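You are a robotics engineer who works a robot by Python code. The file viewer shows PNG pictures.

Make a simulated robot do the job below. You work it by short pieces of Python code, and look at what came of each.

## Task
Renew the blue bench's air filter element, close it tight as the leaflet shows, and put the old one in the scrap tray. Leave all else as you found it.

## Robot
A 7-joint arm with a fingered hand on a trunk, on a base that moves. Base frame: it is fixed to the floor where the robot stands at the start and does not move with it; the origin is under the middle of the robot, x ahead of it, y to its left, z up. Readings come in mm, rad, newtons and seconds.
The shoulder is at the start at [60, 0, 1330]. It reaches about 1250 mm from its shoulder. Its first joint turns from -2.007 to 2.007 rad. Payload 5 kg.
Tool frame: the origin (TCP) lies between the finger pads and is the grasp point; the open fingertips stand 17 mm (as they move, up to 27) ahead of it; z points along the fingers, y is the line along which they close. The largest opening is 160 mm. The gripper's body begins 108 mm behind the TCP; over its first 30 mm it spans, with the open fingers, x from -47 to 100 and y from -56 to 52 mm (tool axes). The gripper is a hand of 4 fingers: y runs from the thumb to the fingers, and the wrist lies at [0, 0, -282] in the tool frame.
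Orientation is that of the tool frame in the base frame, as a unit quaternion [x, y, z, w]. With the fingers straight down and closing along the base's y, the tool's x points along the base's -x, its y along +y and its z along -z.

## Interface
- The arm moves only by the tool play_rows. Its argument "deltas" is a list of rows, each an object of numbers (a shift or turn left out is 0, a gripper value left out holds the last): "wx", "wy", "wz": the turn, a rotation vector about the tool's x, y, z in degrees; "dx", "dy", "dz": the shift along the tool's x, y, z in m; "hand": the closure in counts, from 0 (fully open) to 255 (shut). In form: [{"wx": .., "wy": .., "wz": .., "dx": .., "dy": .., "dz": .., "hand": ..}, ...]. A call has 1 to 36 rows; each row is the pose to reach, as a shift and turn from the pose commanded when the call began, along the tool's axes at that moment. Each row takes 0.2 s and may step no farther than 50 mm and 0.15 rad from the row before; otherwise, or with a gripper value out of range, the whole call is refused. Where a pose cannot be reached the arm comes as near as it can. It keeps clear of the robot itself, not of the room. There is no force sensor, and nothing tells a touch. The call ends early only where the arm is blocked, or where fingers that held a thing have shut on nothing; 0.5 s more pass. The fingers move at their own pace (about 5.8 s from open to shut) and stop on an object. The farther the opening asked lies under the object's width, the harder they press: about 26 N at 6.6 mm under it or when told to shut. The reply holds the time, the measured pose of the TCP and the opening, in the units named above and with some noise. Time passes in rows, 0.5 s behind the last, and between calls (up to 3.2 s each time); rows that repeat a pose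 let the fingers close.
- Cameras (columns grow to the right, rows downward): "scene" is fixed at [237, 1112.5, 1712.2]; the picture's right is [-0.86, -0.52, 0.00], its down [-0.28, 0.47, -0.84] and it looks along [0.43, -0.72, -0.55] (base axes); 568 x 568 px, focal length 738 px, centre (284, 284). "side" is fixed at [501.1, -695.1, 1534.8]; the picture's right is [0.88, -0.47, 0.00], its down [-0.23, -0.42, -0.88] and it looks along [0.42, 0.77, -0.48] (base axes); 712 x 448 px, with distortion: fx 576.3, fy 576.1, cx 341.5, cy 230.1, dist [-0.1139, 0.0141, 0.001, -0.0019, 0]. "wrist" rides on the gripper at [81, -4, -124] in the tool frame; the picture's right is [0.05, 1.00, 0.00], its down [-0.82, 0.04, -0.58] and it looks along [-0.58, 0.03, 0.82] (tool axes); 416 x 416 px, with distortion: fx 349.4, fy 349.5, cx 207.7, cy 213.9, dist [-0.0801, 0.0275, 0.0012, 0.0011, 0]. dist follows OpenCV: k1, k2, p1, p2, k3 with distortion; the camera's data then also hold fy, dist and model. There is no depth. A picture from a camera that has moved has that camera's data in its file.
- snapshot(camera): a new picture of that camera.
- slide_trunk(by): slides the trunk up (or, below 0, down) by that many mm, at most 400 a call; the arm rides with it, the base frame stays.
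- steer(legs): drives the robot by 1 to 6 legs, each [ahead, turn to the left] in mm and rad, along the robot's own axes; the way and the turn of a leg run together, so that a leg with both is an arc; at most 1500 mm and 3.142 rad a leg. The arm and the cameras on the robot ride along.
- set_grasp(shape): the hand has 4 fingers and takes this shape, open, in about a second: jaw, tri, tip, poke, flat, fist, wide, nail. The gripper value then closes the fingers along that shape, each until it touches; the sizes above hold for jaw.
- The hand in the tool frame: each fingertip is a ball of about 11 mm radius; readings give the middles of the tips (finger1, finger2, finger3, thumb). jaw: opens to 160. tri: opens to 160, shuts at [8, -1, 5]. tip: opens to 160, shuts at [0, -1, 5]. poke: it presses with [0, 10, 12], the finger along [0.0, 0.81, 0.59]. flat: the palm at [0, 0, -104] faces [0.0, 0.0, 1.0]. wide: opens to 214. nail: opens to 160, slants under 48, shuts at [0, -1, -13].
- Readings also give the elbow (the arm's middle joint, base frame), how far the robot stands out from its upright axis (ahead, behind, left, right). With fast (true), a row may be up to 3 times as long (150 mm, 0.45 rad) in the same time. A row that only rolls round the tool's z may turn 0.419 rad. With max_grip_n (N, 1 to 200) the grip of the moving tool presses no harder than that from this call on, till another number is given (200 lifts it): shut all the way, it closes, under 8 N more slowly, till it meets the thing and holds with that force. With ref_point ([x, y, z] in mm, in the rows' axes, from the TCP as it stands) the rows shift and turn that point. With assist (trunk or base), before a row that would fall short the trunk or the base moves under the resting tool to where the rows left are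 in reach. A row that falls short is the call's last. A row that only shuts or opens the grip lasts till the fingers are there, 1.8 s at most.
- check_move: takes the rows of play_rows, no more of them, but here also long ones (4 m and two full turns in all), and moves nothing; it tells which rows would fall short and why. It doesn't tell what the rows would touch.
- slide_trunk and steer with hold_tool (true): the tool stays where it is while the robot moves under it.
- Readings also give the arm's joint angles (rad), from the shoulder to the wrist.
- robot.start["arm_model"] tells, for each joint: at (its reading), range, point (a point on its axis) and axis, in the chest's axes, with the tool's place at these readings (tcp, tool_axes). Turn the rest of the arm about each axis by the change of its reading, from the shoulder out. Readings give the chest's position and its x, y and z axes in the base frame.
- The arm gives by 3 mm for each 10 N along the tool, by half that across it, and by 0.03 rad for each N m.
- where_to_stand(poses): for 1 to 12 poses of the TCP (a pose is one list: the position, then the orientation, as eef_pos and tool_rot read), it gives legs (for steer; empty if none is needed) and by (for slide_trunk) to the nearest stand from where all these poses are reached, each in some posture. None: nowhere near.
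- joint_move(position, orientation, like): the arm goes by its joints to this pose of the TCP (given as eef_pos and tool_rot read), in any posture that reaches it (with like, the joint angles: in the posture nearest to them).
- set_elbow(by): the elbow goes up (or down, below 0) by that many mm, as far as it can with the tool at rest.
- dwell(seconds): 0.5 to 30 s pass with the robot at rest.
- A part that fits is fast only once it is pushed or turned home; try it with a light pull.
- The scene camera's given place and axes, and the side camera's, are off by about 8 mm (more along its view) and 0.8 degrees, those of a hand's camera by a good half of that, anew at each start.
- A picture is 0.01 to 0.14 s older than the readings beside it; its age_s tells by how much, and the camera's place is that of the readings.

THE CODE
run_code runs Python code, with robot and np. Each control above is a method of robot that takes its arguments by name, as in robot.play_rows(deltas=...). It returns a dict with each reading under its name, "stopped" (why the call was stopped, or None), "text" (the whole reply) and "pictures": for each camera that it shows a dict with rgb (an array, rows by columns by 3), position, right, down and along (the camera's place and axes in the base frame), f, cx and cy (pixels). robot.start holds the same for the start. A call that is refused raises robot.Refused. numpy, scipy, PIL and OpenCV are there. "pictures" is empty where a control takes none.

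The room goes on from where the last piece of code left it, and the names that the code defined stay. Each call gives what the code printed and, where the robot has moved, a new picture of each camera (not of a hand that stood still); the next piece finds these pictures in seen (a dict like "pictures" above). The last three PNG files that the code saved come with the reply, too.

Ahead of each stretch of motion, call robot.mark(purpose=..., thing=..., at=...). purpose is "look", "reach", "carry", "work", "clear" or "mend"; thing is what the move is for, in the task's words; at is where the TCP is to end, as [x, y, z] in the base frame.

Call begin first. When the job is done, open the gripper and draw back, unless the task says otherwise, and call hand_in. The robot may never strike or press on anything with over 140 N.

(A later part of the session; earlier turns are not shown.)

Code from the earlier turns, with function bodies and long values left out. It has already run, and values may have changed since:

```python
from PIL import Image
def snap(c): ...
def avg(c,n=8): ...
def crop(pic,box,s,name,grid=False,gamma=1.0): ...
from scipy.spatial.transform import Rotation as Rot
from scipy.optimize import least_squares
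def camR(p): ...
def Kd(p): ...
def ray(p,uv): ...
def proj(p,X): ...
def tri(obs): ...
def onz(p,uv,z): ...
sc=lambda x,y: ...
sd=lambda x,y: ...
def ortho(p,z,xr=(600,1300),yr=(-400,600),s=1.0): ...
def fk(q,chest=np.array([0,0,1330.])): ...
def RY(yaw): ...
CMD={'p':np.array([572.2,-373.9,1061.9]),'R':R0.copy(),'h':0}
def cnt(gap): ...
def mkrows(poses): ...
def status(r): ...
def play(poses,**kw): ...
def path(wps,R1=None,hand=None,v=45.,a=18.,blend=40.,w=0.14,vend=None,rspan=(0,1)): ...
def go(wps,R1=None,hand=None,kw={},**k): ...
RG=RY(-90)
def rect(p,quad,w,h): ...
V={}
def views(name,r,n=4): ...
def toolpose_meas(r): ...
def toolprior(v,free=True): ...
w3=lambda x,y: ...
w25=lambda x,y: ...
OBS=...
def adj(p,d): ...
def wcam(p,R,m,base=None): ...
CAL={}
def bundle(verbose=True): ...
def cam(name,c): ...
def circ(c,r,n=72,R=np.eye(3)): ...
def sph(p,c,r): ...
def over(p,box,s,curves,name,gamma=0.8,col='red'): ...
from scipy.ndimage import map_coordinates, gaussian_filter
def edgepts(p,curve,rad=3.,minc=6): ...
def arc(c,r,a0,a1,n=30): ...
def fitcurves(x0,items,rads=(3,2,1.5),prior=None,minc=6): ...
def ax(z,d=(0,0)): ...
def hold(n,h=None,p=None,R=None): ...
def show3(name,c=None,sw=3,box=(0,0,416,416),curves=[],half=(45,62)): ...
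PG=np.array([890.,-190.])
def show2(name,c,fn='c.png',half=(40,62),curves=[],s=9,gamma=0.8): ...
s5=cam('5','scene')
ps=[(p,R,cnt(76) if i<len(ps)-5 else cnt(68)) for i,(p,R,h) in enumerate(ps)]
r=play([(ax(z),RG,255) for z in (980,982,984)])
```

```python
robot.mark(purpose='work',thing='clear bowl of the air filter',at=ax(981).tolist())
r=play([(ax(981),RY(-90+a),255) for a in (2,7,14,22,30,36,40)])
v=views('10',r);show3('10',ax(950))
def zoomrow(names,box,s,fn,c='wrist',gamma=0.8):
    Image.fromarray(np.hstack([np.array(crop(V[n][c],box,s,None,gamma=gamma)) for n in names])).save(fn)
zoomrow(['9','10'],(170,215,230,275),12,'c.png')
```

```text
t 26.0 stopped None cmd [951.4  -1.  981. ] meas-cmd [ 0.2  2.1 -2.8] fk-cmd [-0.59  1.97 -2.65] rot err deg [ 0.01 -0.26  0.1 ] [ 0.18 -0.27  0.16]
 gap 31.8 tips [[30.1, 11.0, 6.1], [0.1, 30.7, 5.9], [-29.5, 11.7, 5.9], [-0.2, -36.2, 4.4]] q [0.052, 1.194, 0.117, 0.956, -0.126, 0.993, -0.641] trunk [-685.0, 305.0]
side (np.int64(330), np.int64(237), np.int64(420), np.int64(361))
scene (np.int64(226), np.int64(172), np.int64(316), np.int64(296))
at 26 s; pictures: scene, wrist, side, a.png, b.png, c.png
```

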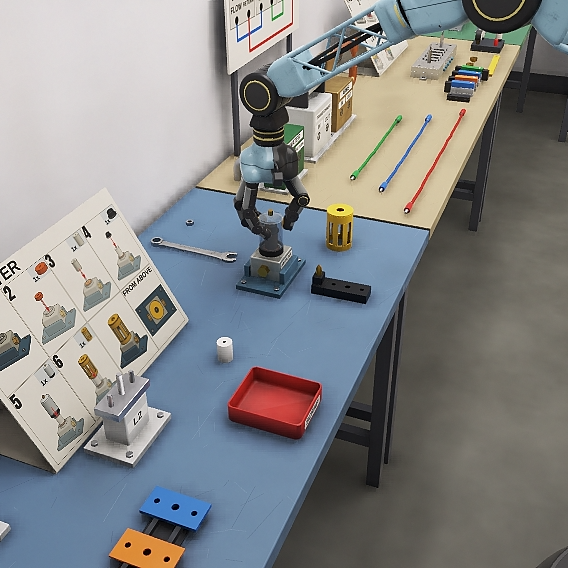

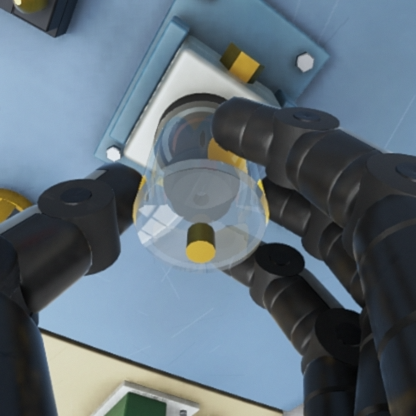

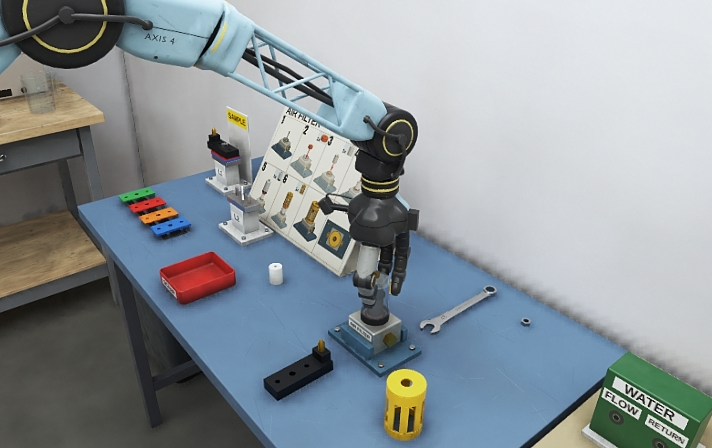

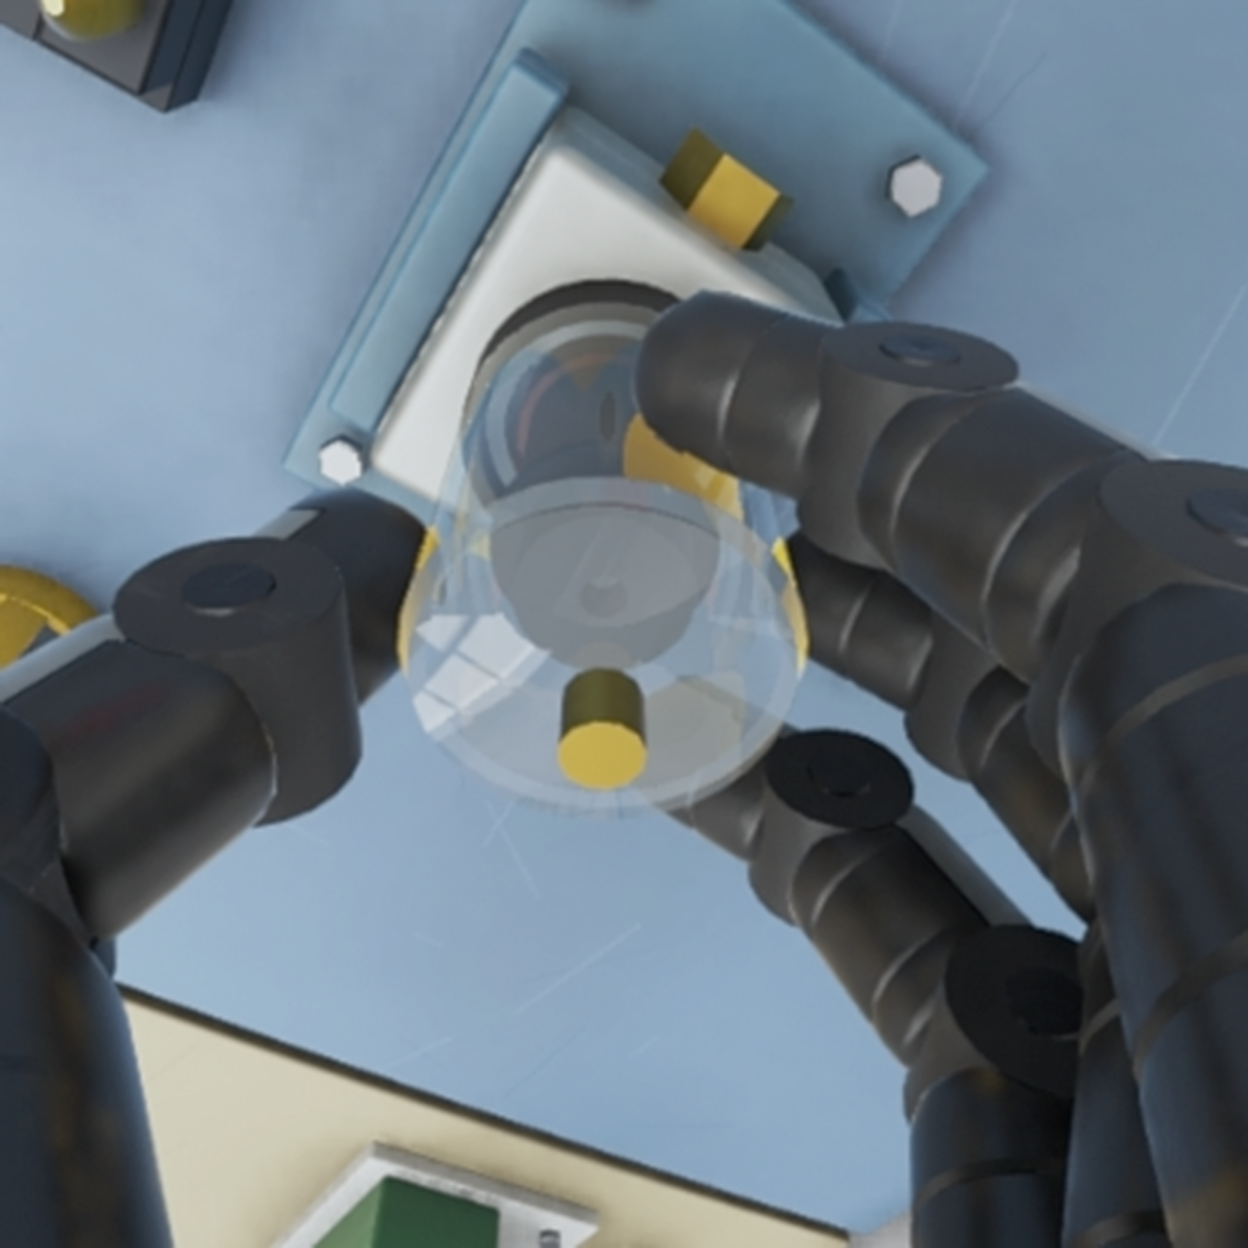

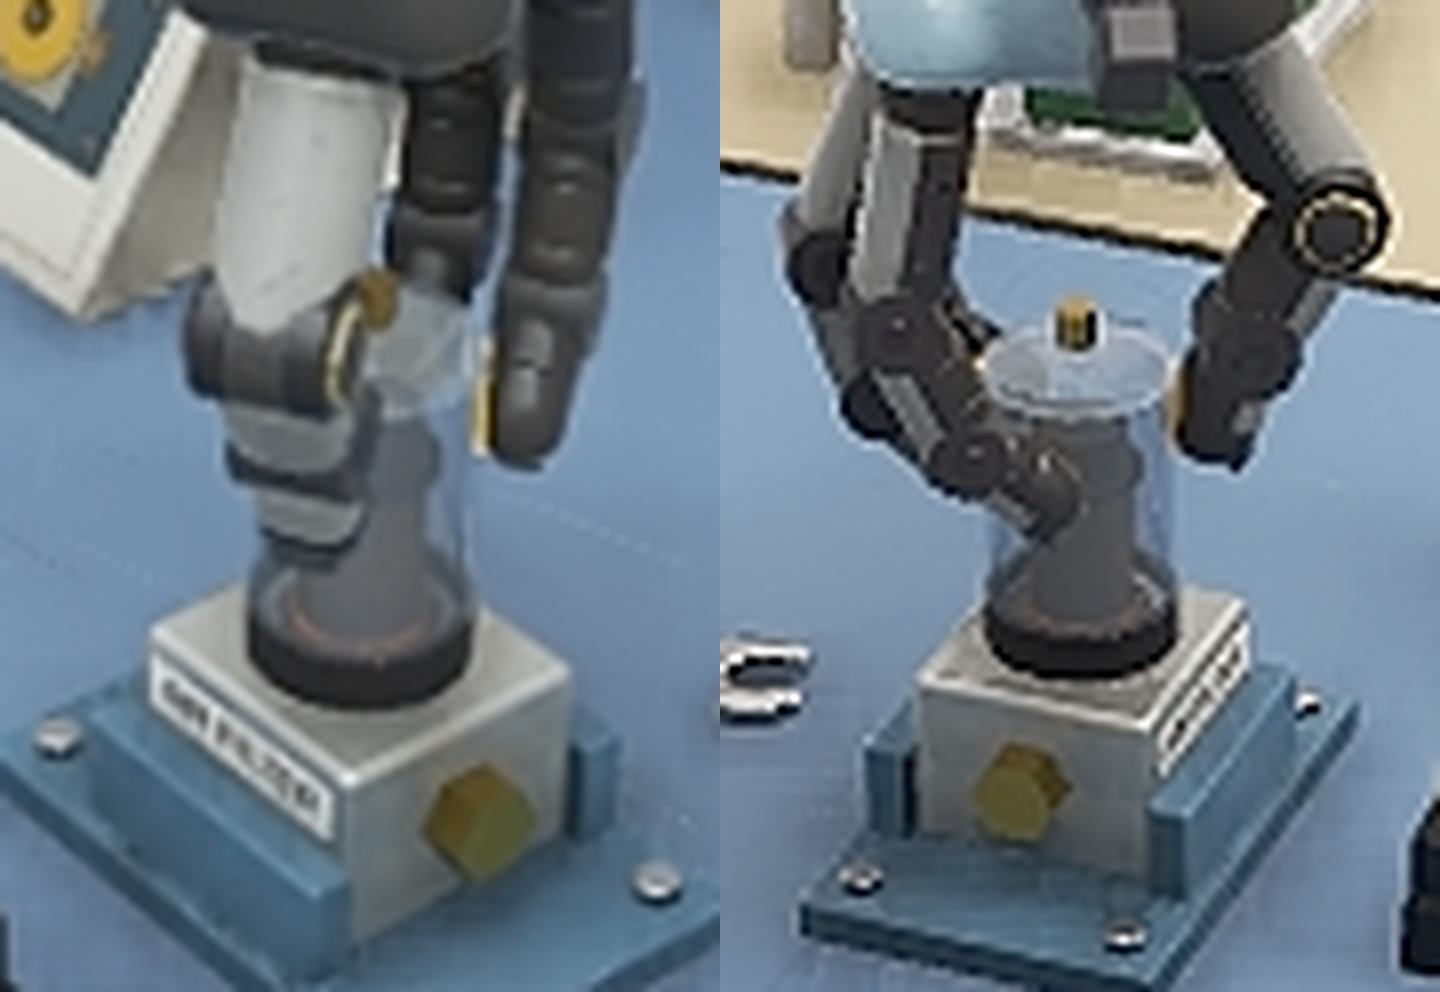

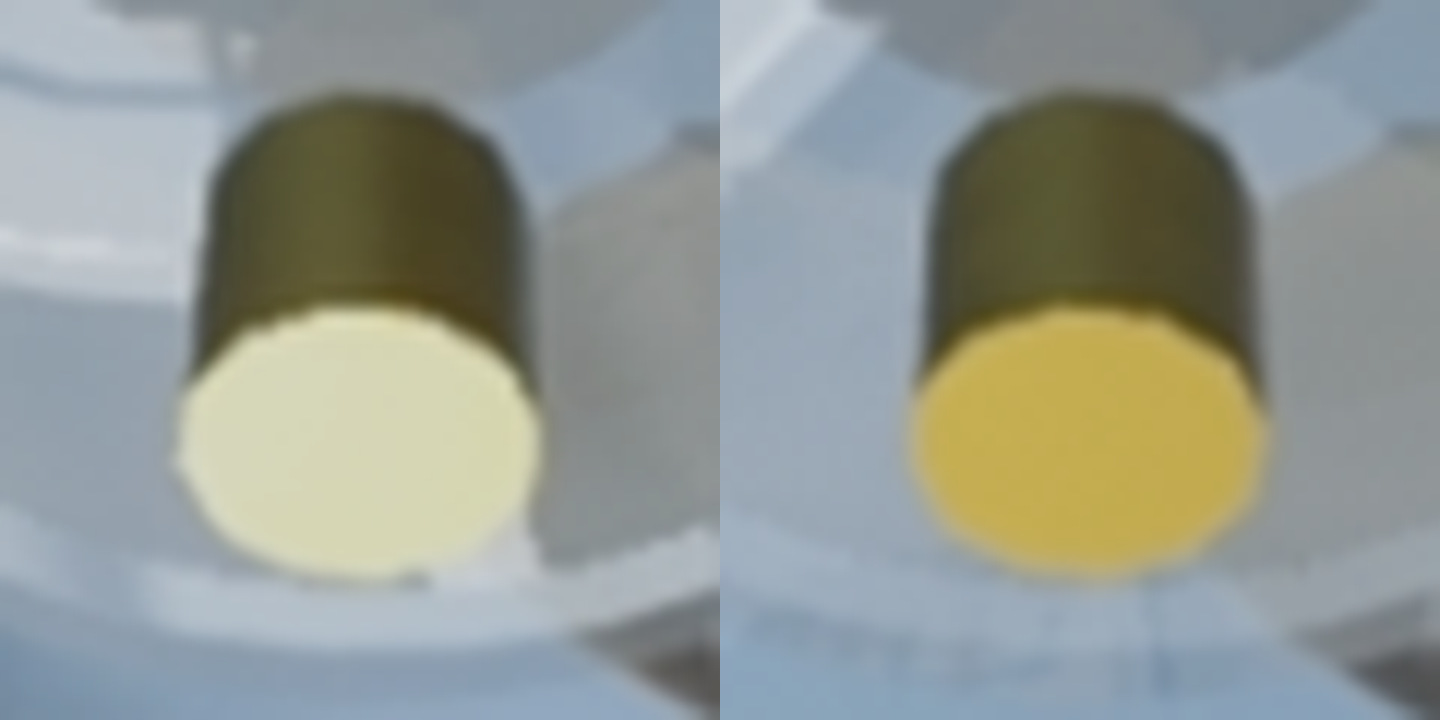

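```python
def shift(a,b,box,mask=None):
    A=gaussian_filter(a['rgb'].astype(float),(0.7,0.7,0));B=gaussian_filter(b['rgb'].astype(float),(0.7,0.7,0))
    yy,xx=np.mgrid[box[1]:box[3],box[0]:box[2]];ref=A[yy,xx]
    def res(x):
        s=np.stack([map_coordinates(B[box[1]-8:box[3]+8,box[0]-8:box[2]+8,c],[yy-box[1]+8+x[1],xx-box[0]+8+x[0]],order=3) for c in range(3)],-1)
        return (s*x[2]+x[3]-ref).ravel()
    s=least_squares(res,[0.01,0.01,1,0],loss='soft_l1',f_scale=4,diff_step=None);return s.x[:2]
for n in ['8','9','10']:
    print(n,'side ring',shift(V['7']['side'],V[n]['side'],(364,321,388,328)),'scene ring',shift(V['7']['scene'],V[n]['scene'],(261,253,282,259)),'scene drain',shift(V['7']['scene'],V[n]['scene'],(266,207,275,218)),'ref',shift(V['7']['side'],V[n]['side'],(345,335,400,360)))
```

```text
8 side ring [-0.06  0.03] scene ring [-0.01 -0.01] scene drain [-0.05  0.52] ref [ 0.01 -0.  ]
9 side ring [-0.    0.02] scene ring [-0.05 -0.02] scene drain [-0.07  0.51] ref [0. 0.]
10 side ring [ 0.07 -0.13] scene ring [-0.11 -0.2 ] scene drain [ 0.09 -0.16] ref [0.03 0.06]
at 26 s; pictures: none, as the robot has not moved
```

```python
def blob(p,uv,rad,ch=None,dark=False):
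    a=p['rgb'].astype(float);a=a[...,0] if ch is None else a@np.array(ch,float)
    if dark:a=-a
    u=np.array(uv,float)
    for it in range(3):
        yy,xx=np.mgrid[0:a.shape[0],0:a.shape[1]];d=np.hypot(xx+.5-u[0],yy+.5-u[1])
        fg=np.median(a[d<rad*0.45]);bg=np.median(a[(d>rad*0.95)&(d<rad*1.15)])
        w=np.clip(((a-bg)/(fg-bg)-0.3)/0.4,0,1)*(d<rad);u=np.array([(w*(xx+.5)).sum(),(w*(yy+.5)).sum()])/w.sum()
    return u
add={'sFL':{'3':(399,44),'4':(400,39),'7':(394,52),'8':(385,55),'9':(386,54)},
 'sBL':{'10':(915,186)},'sFR':{'10':(341,460)}}
for n in add:
    for k,uv in add[n].items():
        u=blob(V[k]['wrist'],w3(*uv),12);OBS.setdefault(n,{})[k]=tuple(u);print(n,k,u*3-uv)
OBS['sBL']['scene']=sc(262,549)
OBS['pin'].update({'3':w3(69,402),'4':w3(78,385),'7':w3(52,421),'8':w3(38,432),'9':w3(40,430)})
OBS['h1'].update({'3':w3(21,358),'4':w3(29,347)})
OBS['red'].update({'3':w3(297,1155),'4':w3(298,1143),'7':w3(295,1176),'8':w3(288,1183),'9':w3(289,1181),'5':w3(353,1033)})
OBS['blue'].update({'5':w3(670,1165)})
OBS['drain'].update({'3':w3(604,681),'4':w3(601,647),'7':w3(605,731),'8':w3(600,759),'9':w3(600,755)})
OBS['wplate'].update({'7':w3(973,1119),'8':w3(0,0),'10':w3(375,1153)});del OBS['wplate']['8']
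OBS['drain10']={'10':w3(602.5,755),'scene':tuple(np.array(OBS['drain']['scene'])+[0,-.17]),'side':tuple(np.array(OBS['drain']['side'])+[0,-.17])}
bundle()
for k in ['8','9','10']:
    p,R=CAL['T'][k];X=onz(CAL['C'][k],OBS['drain10' if k=='10' else 'drain'][k],CAL['X']['drain'][2]+(0.35 if k=='10' else 0));print(k,X,R.T@(X-p))
```

```text
sFL 3 [-1.77  1.92]
sFL 4 [-0.83  0.88]
sFL 7 [-1.55  1.63]
sFL 8 [-2.04  1.05]
sFL 9 [-2.28  0.96]
sBL 10 [1.55 1.6 ]
sFR 10 [-0.81  3.69]
scene [-3.11 -8.57  4.11] [ 0.99 -0.25  0.21] +- [3.72 3.46 4.06] [0.12 0.14 0.12]
side [-2.71  3.58  3.45] [ 0.05 -0.1  -0.81] +- [3.12 3.57 3.35] [0.19 0.17 0.19]
mount [-4.86  2.12  4.81] [-0.22  0.26  0.93] +- [0.62 0.52 1.09] [0.09 0.11 0.11]
drain [ 950.59   -1.44 1008.02] +- [0.41 0.46 1.08] {'1': (0.3, 0.0), '2': (-0.1, 0.4), 'side': (-0.2, 0.4), 'scene': (-0.1, -0.4), '3': (0.1, 0.0), '4': (-0.2, -0.0), '7': (0.1, 0.1), '8': (-0.2, -0.2), '9': (0.2, -0.1)}
sFL [904.6   54.55 866.66] +- [0.51 0.52 1.28] {'1': (0.1, 0.1), '2': (-0.2, -0.1), 'side': (-0.0, -0.0), 'scene': (0.1, 0.2), '3': (-0.0, 0.2), '4': (0.2, -0.1), '7': (-0.1, -0.0), '8': (0.0, 0.1), '9': (0.1, -0.0)}
sFR [923.61 -67.54 866.24] +- [0.52 0.49 1.35] {'1': (-0.0, -0.4), 'side': (-0.0, 0.0), 'scene': (-0.3, -0.4), '10': (0.1, 0.1)}
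sBR [996.8  -56.08 866.19] +- [0.99 0.63 1.71] {'1': (-0.0, -0.0), 'side': (0.0, -0.0)}
pin [840.14  -7.26 910.81] +- [0.51 0.44 1.13] {'1': (0.0, -0.2), '2': (0.1, 0.3), 'side': (-0.0, -0.4), 'scene': (0.2, -0.2), '3': (0.0, -0.2), '4': (-0.0, 0.5), '7': (0.2, 0.0), '8': (-0.0, -0.3), '9': (-0.1, -0.2)}
h1 [808.76 -13.27 870.44] +- [0.56 0.48 1.19] {'1': (-0.0, 0.1), '2': (-0.0, 0.0), 'side': (0.1, 0.0), 'scene': (0.1, 0.0), '3': (-0.1, 0.1), '4': (0.0, -0.2)}
h2 [779.33 -18.98 870.49] +- [0.61 0.53 1.25] {'1': (0.1, 0.1), '2': (-0.0, 0.1), 'side': (0.1, -0.0), 'scene': (0.3, 0.2)}
h3 [750.03 -24.58 870.56] +- [0.87 0.98 1.37] {'side': (0.1, -0.1), 'scene': (0.2, 0.1)}
nut [1241.59  -94.18  857.03] +- [1.44 0.95 1.85] {'1': (0.2, 0.0), 'side': (0.1, 0.1), 'scene': (0.1, -0.1)}
ring [1248.47   19.15  861.38] +- [1.5  0.96 1.82] {'1': (0.0, 0.1), 'side': (0.0, 0.1), 'scene': (0.0, 0.0)}
red [ 815.47 -398.24  856.82] +- [0.62 0.68 1.37] {'0': (0.2, -0.4), '2': (0.2, -0.4), 'scene': (-0.0, 0.0), '3': (-0.1, 0.2), '4': (-0.1, -0.1), '7': (-0.6, -0.3), '8': (0.3, 0.2), '9': (0.3, 0.3), '5': (0.1, 0.3)}
blue [ 918.06 -473.14  856.28] +- [0.72 0.94 1.48] {'0': (-0.2, 0.4), '2': (0.0, -0.2), 'scene': (-0.3, -0.1), '5': (-0.3, -0.1)}
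green [1012.12 -497.62  856.9 ] +- [0.98 1.11 1.65] {'0': (0.0, 0.0), '2': (0.0, 0.0), 'scene': (0.0, 0.0)}
corner [ 739.02 -359.03  845.26] +- [0.96 0.87 1.56] {'0': (-0.7, 0.7), '2': (-1.7, -1.0), 'scene': (-0.3, 0.2)}
wplate [1117.76 -343.27  854.91] +- [0.78 1.07 1.6 ] {'0': (1.5, -0.4), '1': (-0.2, 0.1), '2': (0.4, 1.1), 'scene': (0.4, 0.1), 'side': (0.3, -0.0), '7': (0.2, -0.2), '10': (-0.3, -0.4)}
plateFR [913.74 -80.96 859.91] +- [0.67 0.55 1.46] {'1': (-0.2, 0.2), 'side': (-0.3, -0.1), 'scene': (-0.2, 0.3)}
plateFL [890.6   63.07 861.55] +- [0.88 0.97 1.42] {'scene': (0.1, 0.1), 'side': (0.1, -0.1)}
elem [877.28 274.9  889.91] +- [1.21 1.34 1.56] {'scene': (-0.1, -0.1), 'side': (-0.1, 0.1)}
leafTR [1149.38  243.29 1116.95] +- [1.45 1.4  1.55] {'scene': (0.0, 0.1), 'side': (0.0, -0.1)}
leafBR [1003.09  219.29  856.38] +- [1.22 1.26 1.65] {'scene': (0.1, 0.1), 'side': (0.1, -0.1)}
sBL [977.47  66.88 866.44] +- [0.73 0.63 1.64] {'10': (-0.0, -0.0), 'scene': (-0.0, -0.0)}
drain10 [ 950.83   -1.07 1008.33] +- [0.63 0.6  1.25] {'10': (-0.0, -0.0), 'scene': (-0.3, -0.3), 'side': (-0.2, 0.2)}
0 [ 0.4  -0.16 -0.27] [-0.02 -0.04  0.04]
1 [ 0.77 -1.88  0.02] [-0.05  0.22  0.16]
10 [-0.25  1.71 -2.7 ] [ 0.15 -0.23  0.07]
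2 [-0.07 -0.45 -0.1 ] [ 0.03  0.05 -0.14]
3 [0.38 0.17 0.06] [-0.06  0.02 -0.06]
4 [ 0.92 -0.66  0.07] [-0.04  0.03 -0.03]
5 [ 0.1  -0.03  0.07] [-0.03  0.14 -0.02]
7 [ 0.08  0.59 -1.02] [-0.01  0.13 -0.06]
8 [ 0.77  0.88 -0.38] [-0.11 -0.01 -0.04]
9 [ 0.65  0.72 -5.9 ] [-0.15  0.01 -0.07]
8 [ 950.65   -1.52 1008.02] [ -1.46  -1.51 -30.4 ]
9 [ 950.53   -1.49 1008.02] [ -1.29  -1.52 -29.92]
10 [ 950.81   -1.04 1008.37] [ -1.14  -1.24 -30.08]
at 26 s; pictures: none, as the robot has not moved
```

```python
AX=np.array([950.7,-1.0]); ZT=851.0
def onax(z,yaw,off):
    R=RY(yaw);return ax(z)-R@np.array([off[0],off[1],0.]),R
def turn(y0,y1,z0,z1,off,h=255,step=16.):
    n=max(2,int(np.ceil(abs(y1-y0)/step))+1);w=np.ones(n);w[0]=w[-1]=0.5;f=np.cumsum(w)/w.sum()
    return [(*onax(z0+(z1-z0)*t,y0+(y1-y0)*t,off),h) for t in f]
def mkrows(poses):
    rows=[];prev=np.zeros(3)
    for p,R,h in poses:
        d=CMD['R'].T@(np.array(p,float)-CMD['p'])/1000; w=Rot.from_matrix(CMD['R'].T@R).as_rotvec(degrees=True)
        n=np.linalg.norm(w)
        if n>1e-6:
            w2=w-360*w/n
            if np.linalg.norm(w2-prev)<np.linalg.norm(w-prev): w=w2
        prev=w
        r=dict(dx=float(d[0]),dy=float(d[1]),dz=float(d[2]),wx=float(round(w[0],6)),wy=float(round(w[1],6)),wz=float(w[2]))
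        if h is not None: r['hand']=int(round(h))
        rows.append(r)
    return rows
OB=(-1.0,-1.4)
ps=turn(-50,75,981,982.2,OB)
print(robot.check_move(deltas=mkrows(ps))['text'])
robot.mark(purpose='work',thing='clear bowl of the air filter',at=ps[-1][0].tolist())
r=play(ps)
v=views('11',r);show3('11',ax(950))
def rise(n): print(n,'side ring',shift(V['7']['side'],V[n]['side'],(364,321,388,328)),'scene ring',shift(V['7']['scene'],V[n]['scene'],(261,253,282,259)))
rise('11');print(r.get("joints allow a turn about the tool's z of"))
```

```text
every row is in reach
fingertips at the last pose, as now bent (base frame): [[931.0, -28.0, 976.0], [919.0, 6.0, 976.0], [945.0, 30.0, 976.0], [984.0, -11.0, 978.0]]
t 28.1 stopped None cmd [949.09  -1.6  982.2 ] meas-cmd [-1.09  1.8  -2.7 ] fk-cmd [-0.87  0.72 -1.79] rot err deg [ 0.25  0.05 -0.11] [0.21 0.03 0.02]
 gap 31.2 tips [[29.5, 9.9, 7.1], [0.1, 31.5, 6.5], [-30.2, 13.4, 6.0], [-0.2, -36.2, 4.4]] q [0.225, 1.241, 0.517, 0.963, -0.562, 1.058, -2.623] trunk [-685.0, 305.0]
side (np.int64(330), np.int64(238), np.int64(420), np.int64(362))
scene (np.int64(226), np.int64(173), np.int64(316), np.int64(297))
11 side ring [-0.14 -0.56] scene ring [ 0.2  -0.53]
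[6.283, -0.524]
at 28 s; pictures: scene, wrist, side, a.png, b.png
```

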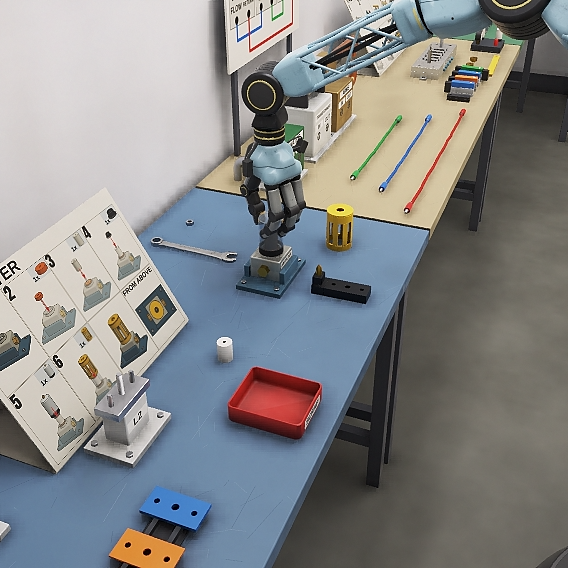

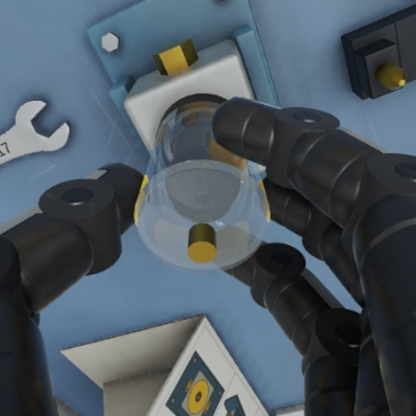

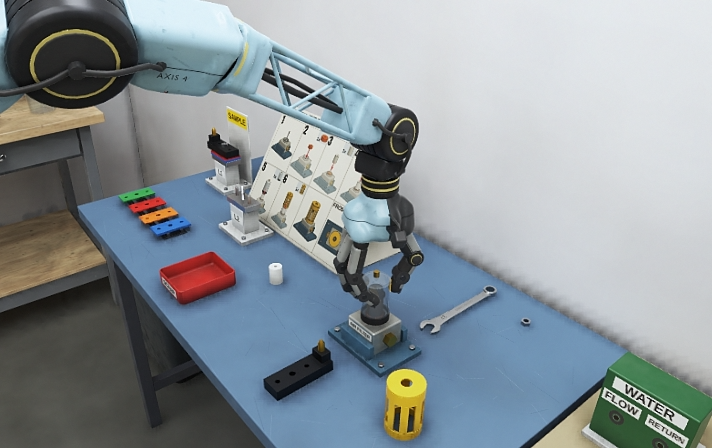

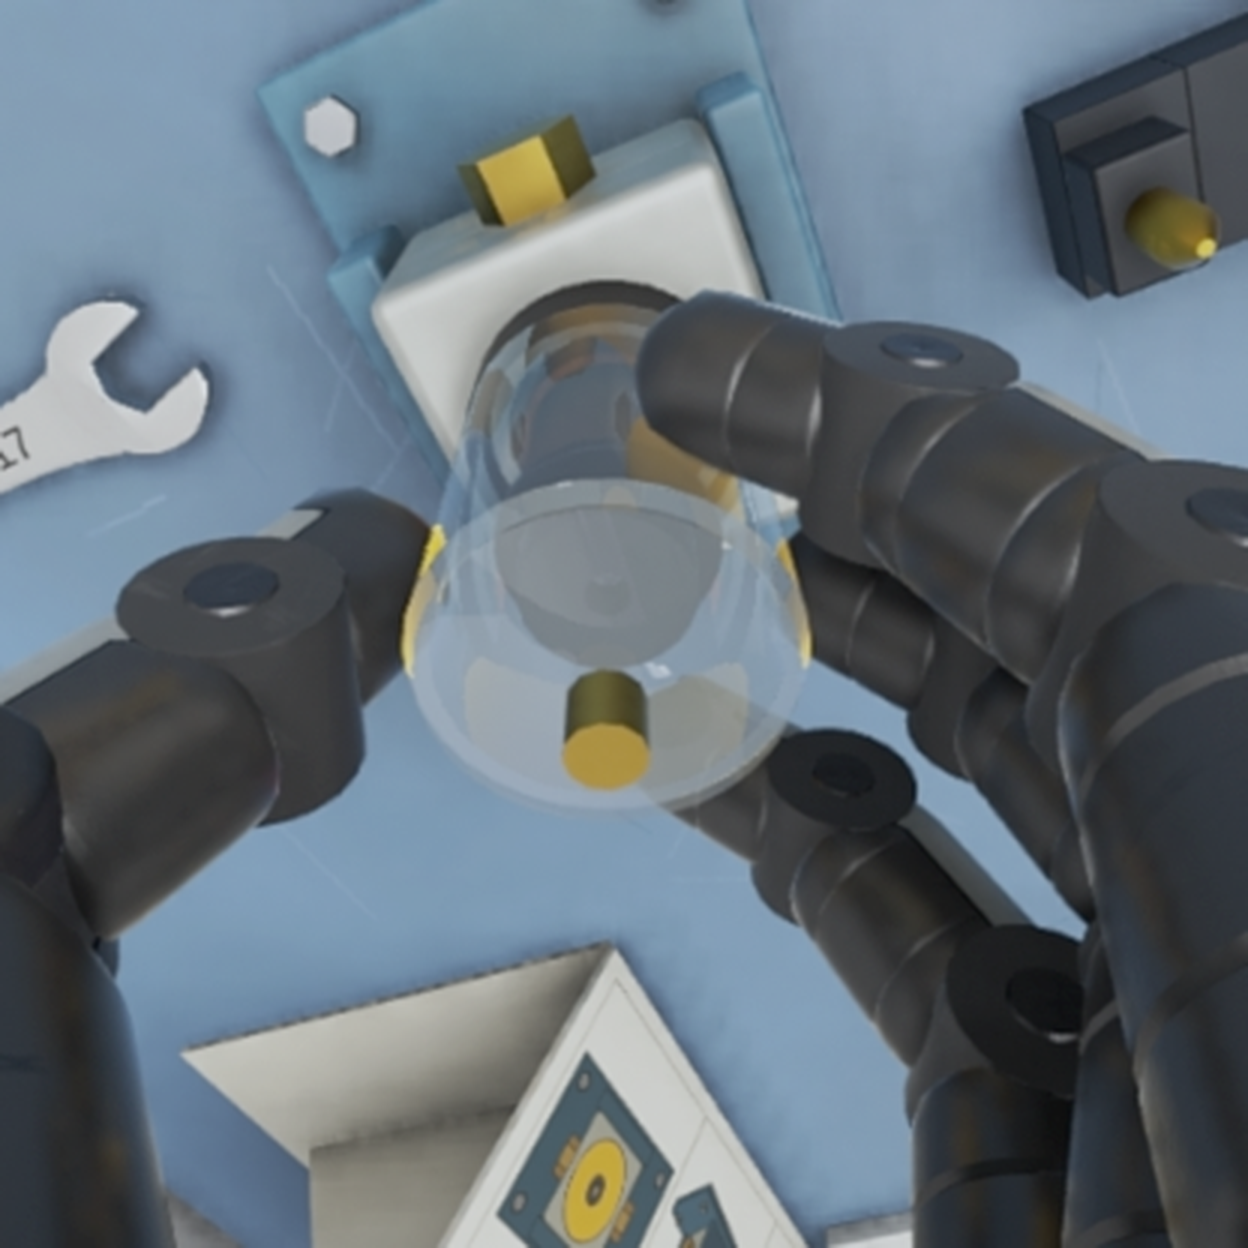

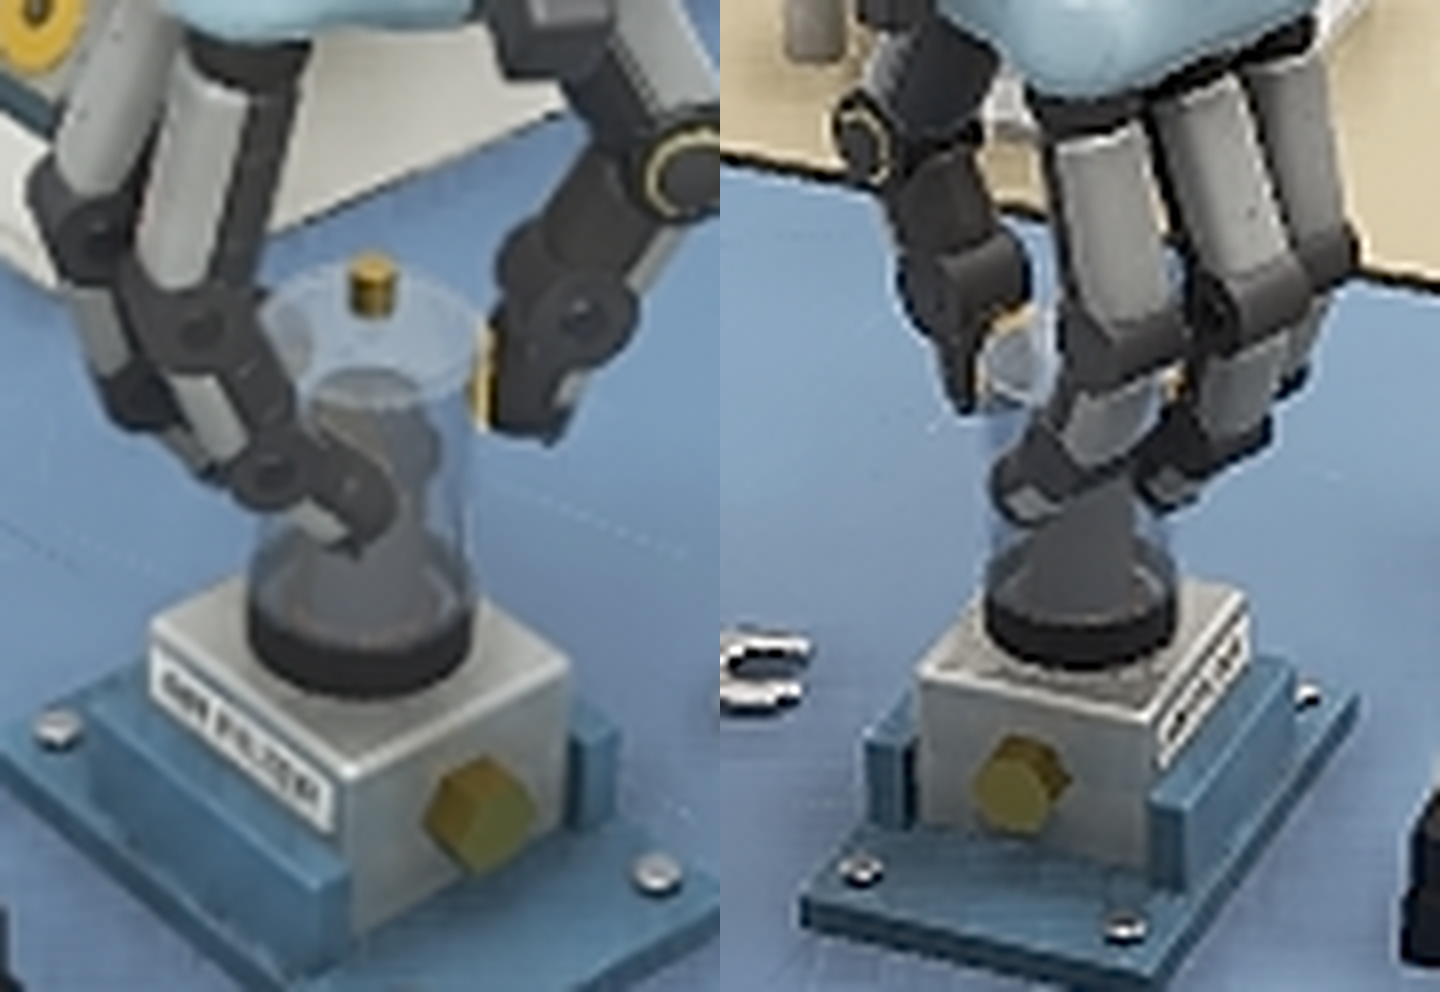

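```python
ps=turn(75,100,982.2,982.5,(-0.6,-1.3))
print(robot.check_move(deltas=mkrows(ps))['text'])
r=play(ps)
v=views('12',r);rise('12');print(r.get("joints allow a turn about the tool's z of"))
crop(v['wrist'],(0,0,416,416),3,'a.png',gamma=0.8)
```

```text
every row is in reach
fingertips at the last pose, as now bent (base frame): [[944.0, -34.0, 975.0], [918.0, -8.0, 975.0], [932.0, 25.0, 976.0], [985.0, 4.0, 978.0]]
t 29.0 stopped None cmd [949.52  -1.82 982.5 ] meas-cmd [-0.52  1.52 -3.9 ] fk-cmd [-1.39  1.54 -2.8 ] rot err deg [ 0.22  0.26 -0.02] [0.25 0.33 0.11]
 gap 31.7 tips [[29.5, 9.9, 7.1], [0.1, 31.5, 6.5], [-30.2, 13.4, 6.0], [-0.2, -36.2, 4.4]] q [0.265, 1.271, 0.627, 0.955, -0.677, 1.096, -3.016] trunk [-685.0, 305.0]
12 side ring [-0.22 -0.67] scene ring [ 0.19 -0.67]
[6.283, 0.0]
at 29 s; pictures: scene, wrist, side, a.png
```

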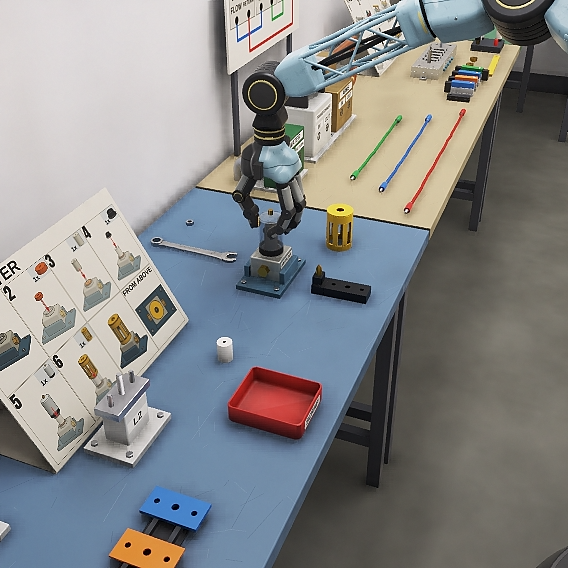

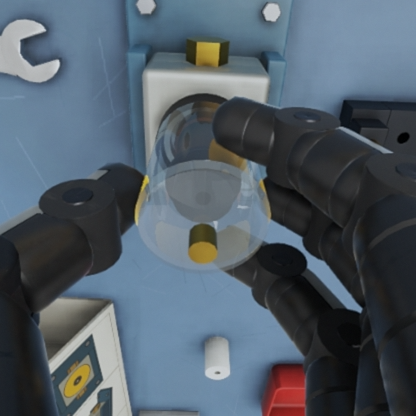

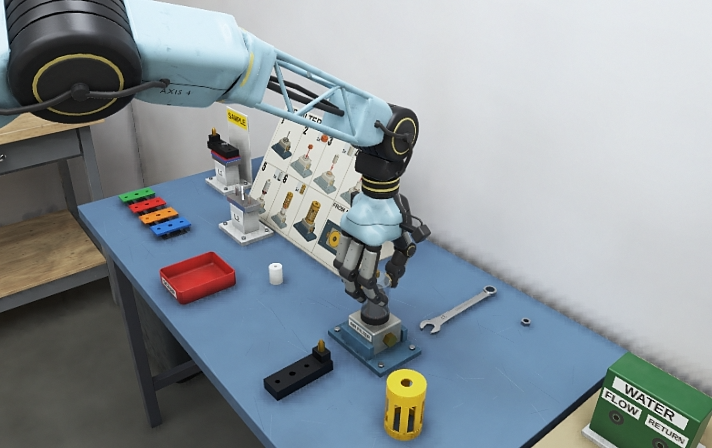

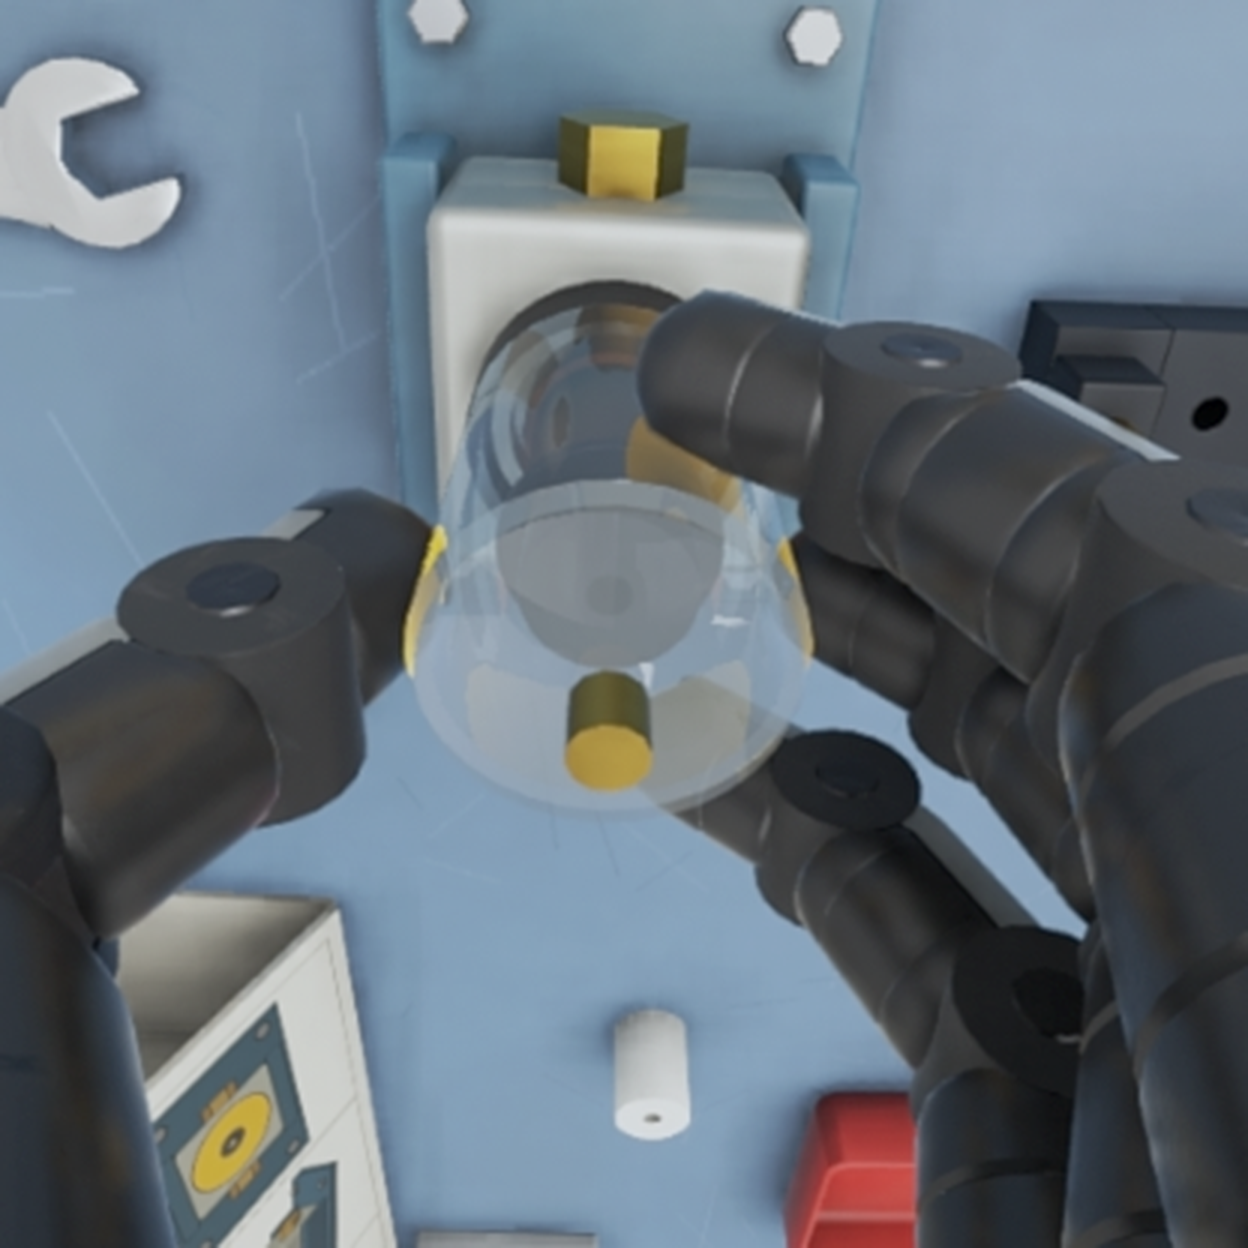

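```python
add={'sBR':{'11':(331,126),'12':(438,17)},'sFR':{'12':(814,36)}}
for n in add:
    for k,uv in add[n].items(): OBS[n][k]=w3(*uv)
for n,d in {'sFL':{'3':(399,44),'4':(400,39),'7':(394,52),'8':(385,55),'9':(386,54)},'sBL':{'10':(915,186)},'sFR':{'10':(341,460)}}.items():
    for k,uv in d.items(): OBS[n][k]=w3(*uv)
OBS['pin']['11']=w3(1206,247);OBS['h1']['12']=w3(1210,413);OBS['elem']['12']=w3(652,1118)
OBS['knob']={'7':w3(607,584),'8':w3(603,602),'9':w3(603,599),'10':w3(603,597),'11':w3(607,595),'12':w3(609,595)}
bundle(False)
for n in ['drain','knob','sFL','sFR','sBL','sBR','elem']: print(n,CAL['X'][n])
print(np.mean([CAL['X'][n] for n in ['sFL','sFR','sBL','sBR']],0))
for k in ['7','8','9','10','11','12']:
    p,R=CAL['T'][k];print(k,p,p-V[k]['cmd']['p'],R.T@(CAL['X']['drain']-p))
AX=(CAL['X']['drain'][:2]+CAL['X']['knob'][:2])/2; print(AX)
OB=(-0.3,-1.0)
ps=[(*onax(979.5,100,OB),255),(*onax(979.5,100,OB),cnt(70))]
robot.mark(purpose='reach',thing='clear bowl of the air filter',at=onax(979.5,-250,OB)[0].tolist())
r=play(ps)
assert r['finger_gap']>64
ps=turn(100,-250,979.5,979.5,OB,h=cnt(70),step=22.5)
t=robot.check_move(deltas=mkrows(ps))['text'];print(t)
assert t.startswith('every')
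r=play(ps)
v=views('13',r);print(r.get("joints allow a turn about the tool's z of"))
crop(v['wrist'],(0,0,416,416),3,'a.png',gamma=0.8)
```

```text
scene [-5.62 -9.01  5.21] [ 0.97 -0.18  0.33] +- [3.44 3.07 3.91] [0.11 0.13 0.11]
side [-2.09  4.45  4.42] [-0.03 -0.09 -0.73] +- [2.76 2.85 3.15] [0.15 0.16 0.16]
mount [-4.59  1.47  4.39] [-0.16  0.25  0.79] +- [0.4  0.24 1.  ] [0.05 0.1  0.09]
drain [ 949.89   -1.19 1008.49]
knob [949.76  -0.41 977.42]
sFL [903.87  54.82 866.75]
sFR [923.08 -67.14 866.34]
sBL [976.59  66.8  866.35]
sBR [995.75 -55.26 866.92]
elem [876.4  274.72 889.65]
[949.82  -0.19 866.59]
7 [951.36  -0.44 981.98] [-0.04  0.56 -1.02] [ -0.77  -1.53 -26.5 ]
8 [951.97  -0.15 977.63] [ 0.57  0.85 -0.37] [ -1.1   -2.08 -30.86]
9 [951.88  -0.3  978.13] [ 0.48  0.7  -5.87] [ -0.97  -2.   -30.36]
10 [951.43   0.81 978.28] [ 0.03  1.81 -2.72] [ -0.55  -2.32 -30.22]
11 [948.18  -0.09 979.36] [-0.91  1.51 -2.84] [  0.5   -1.89 -29.14]
12 [948.53  -0.79 979.24] [-0.99  1.03 -3.26] [  0.49  -1.16 -29.26]
[949.83  -0.8 ]
t 31.3 stopped None cmd [948.89  -1.27 979.5 ] meas-cmd [ 0.91 -0.03  0.7 ] fk-cmd [ 0.62 -0.1   0.9 ] rot err deg [ 0.26 -0.22 -0.02] [ 0.25 -0.05 -0.14]
 gap 71.6 tips [[30.5, 46.5, 5.4], [0.1, 45.9, 7.0], [-30.0, 46.2, 6.7], [0.3, -48.9, 4.6]] q [0.267, 1.269, 0.627, 0.958, -0.679, 1.089, -3.011] trunk [-685.0, 305.0]
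every row is in reach
fingertips at the last pose, as now bent (base frame): [[916.0, -46.0, 973.0], [906.0, -17.0, 972.0], [896.0, 11.0, 973.0], [995.0, 15.0, 975.0]]
t 35.5 stopped None cmd [948.99  -1.42 979.5 ] meas-cmd [ 0.61 -0.08  0.3 ] fk-cmd [ 0.22 -0.06  0.94] rot err deg [-0.04 -0.25  0.04] [-0.04 -0.14 -0.02]
 gap 71.1 tips [[30.5, 46.5, 5.4], [0.1, 45.9, 7.0], [-30.0, 46.2, 6.7], [-0.1, -47.8, 3.6]] q [-0.22, 1.241, -0.515, 0.962, 0.564, 1.056, 2.531] trunk [-685.0, 305.0]
[0.524, -6.109]
at 36 s; pictures: scene, wrist, side, a.png
```

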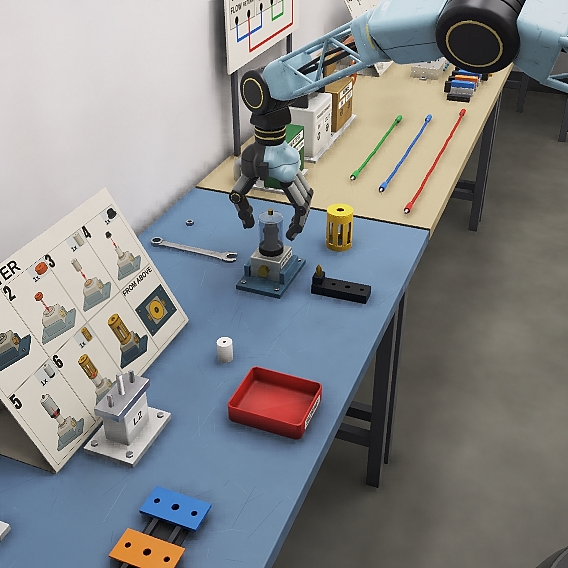

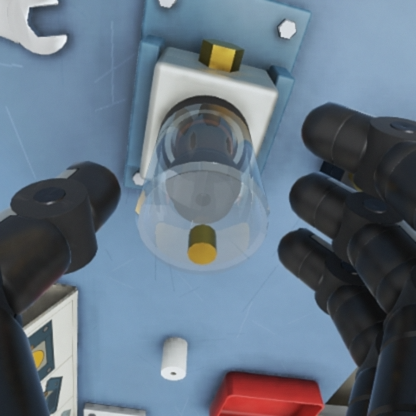

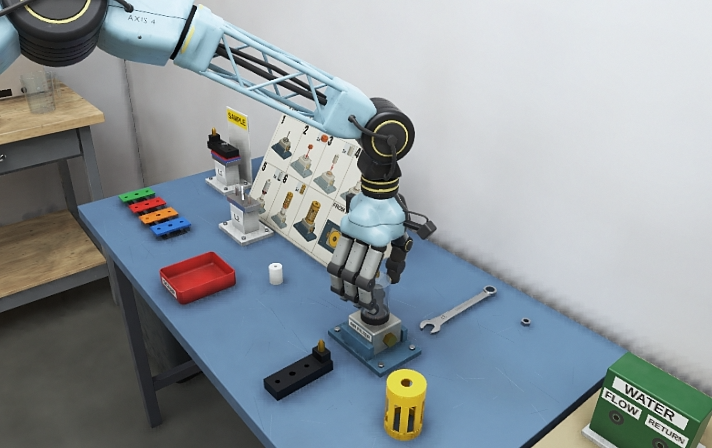

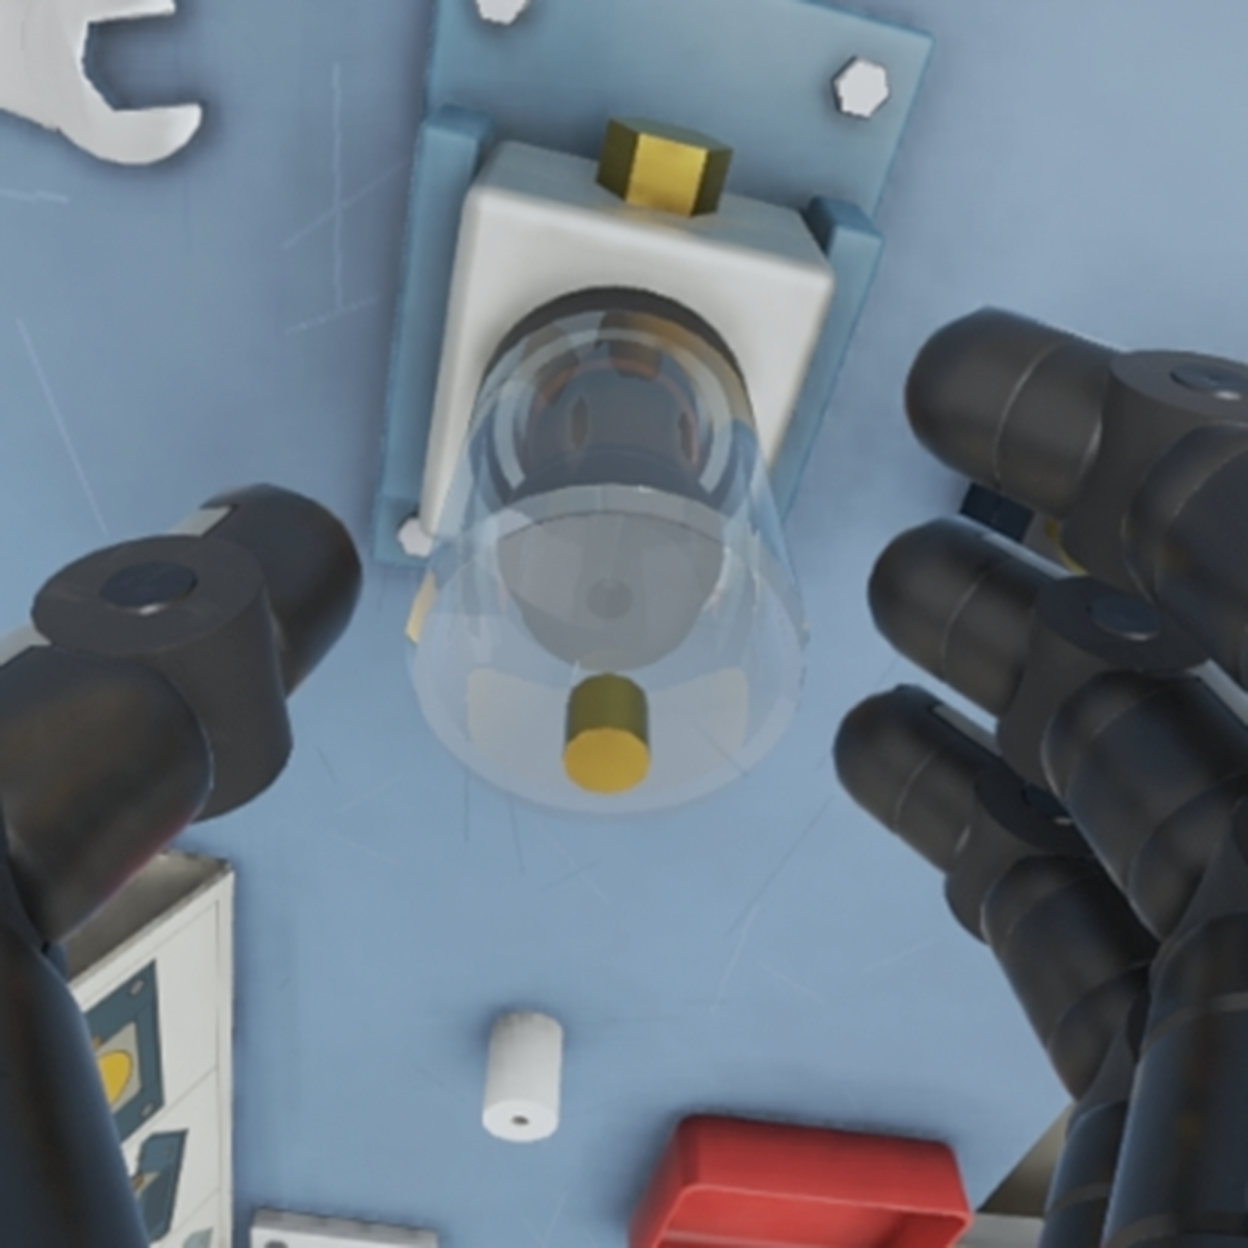

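```python
def zerr(r):
    pf,Rf=fk(r['joint angles'],np.array([0,0,1330.+(-685.0-r['trunk travel left (down, up)'][0])]));return (r['eef_pos'][2]+pf[2])/2-CMD['p'][2]
robot.mark(purpose='work',thing='clear bowl of the air filter',at=onax(984,-70,OB)[0].tolist())
r=play(hold(1,255))
v=views('14',r)
r=play(turn(-250,-150,981.5,983.5,OB));print(zerr(r));v=views('15',r);rise('15');last='15'
if zerr(r)<-1.5:
    r=play(turn(-150,-70,983.5,984.2,OB));print(zerr(r));v=views('16',r);rise('16');last='16'
show3(last,ax(950))
```

```text
t 39.2 stopped None cmd [948.99  -1.42 979.5 ] meas-cmd [ 1.01 -0.78 -0.2 ] fk-cmd [ 0.02 -0.79  0.64] rot err deg [ 0.13  0.19 -0.05] [ 0.01  0.05 -0.03]
 gap 34.2 tips [[30.5, 11.3, 5.7], [0.6, 33.9, 6.0], [-30.7, 16.0, 6.8], [0.0, -36.0, 4.0]] q [-0.218, 1.243, -0.515, 0.958, 0.564, 1.061, 2.531] trunk [-685.0, 305.0]
t 41.2 stopped None cmd [950.59  -1.52 983.5 ] meas-cmd [ 1.31  1.52 -3.4 ] fk-cmd [ 0.03  2.58 -1.69] rot err deg [-0.16 -0.28  0.02] [-0.12 -0.39  0.08]
 gap 33.0 tips [[30.1, 11.2, 5.5], [0.6, 33.9, 6.0], [-30.2, 15.3, 6.1], [0.0, -36.0, 4.0]] q [-0.086, 1.192, -0.19, 0.962, 0.208, 0.997, 0.948] trunk [-685.0, 305.0]
-2.5451780937542026
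15 side ring [ 0.37 -1.06] scene ring [-0.03 -0.92]
t 42.8 stopped None cmd [950.66  -0.18 984.2 ] meas-cmd [-0.26  0.68 -2.9 ] fk-cmd [-1.05  0.79 -1.93] rot err deg [-0.13 -0.19  0.11] [-0.01 -0.22  0.07]
 gap 33.3 tips [[30.1, 11.2, 5.5], [0.6, 33.9, 6.0], [-30.2, 15.3, 6.1], [0.0, -36.0, 4.0]] q [0.037, 1.185, 0.084, 0.963, -0.093, 0.993, -0.305] trunk [-685.0, 305.0]
-2.4161496846028285
16 side ring [ 0.13 -1.4 ] scene ring [ 0.02 -1.17]
side (np.int64(330), np.int64(238), np.int64(420), np.int64(362))
scene (np.int64(226), np.int64(173), np.int64(316), np.int64(297))
at 43 s; pictures: scene, wrist, side, a.png, b.png
```

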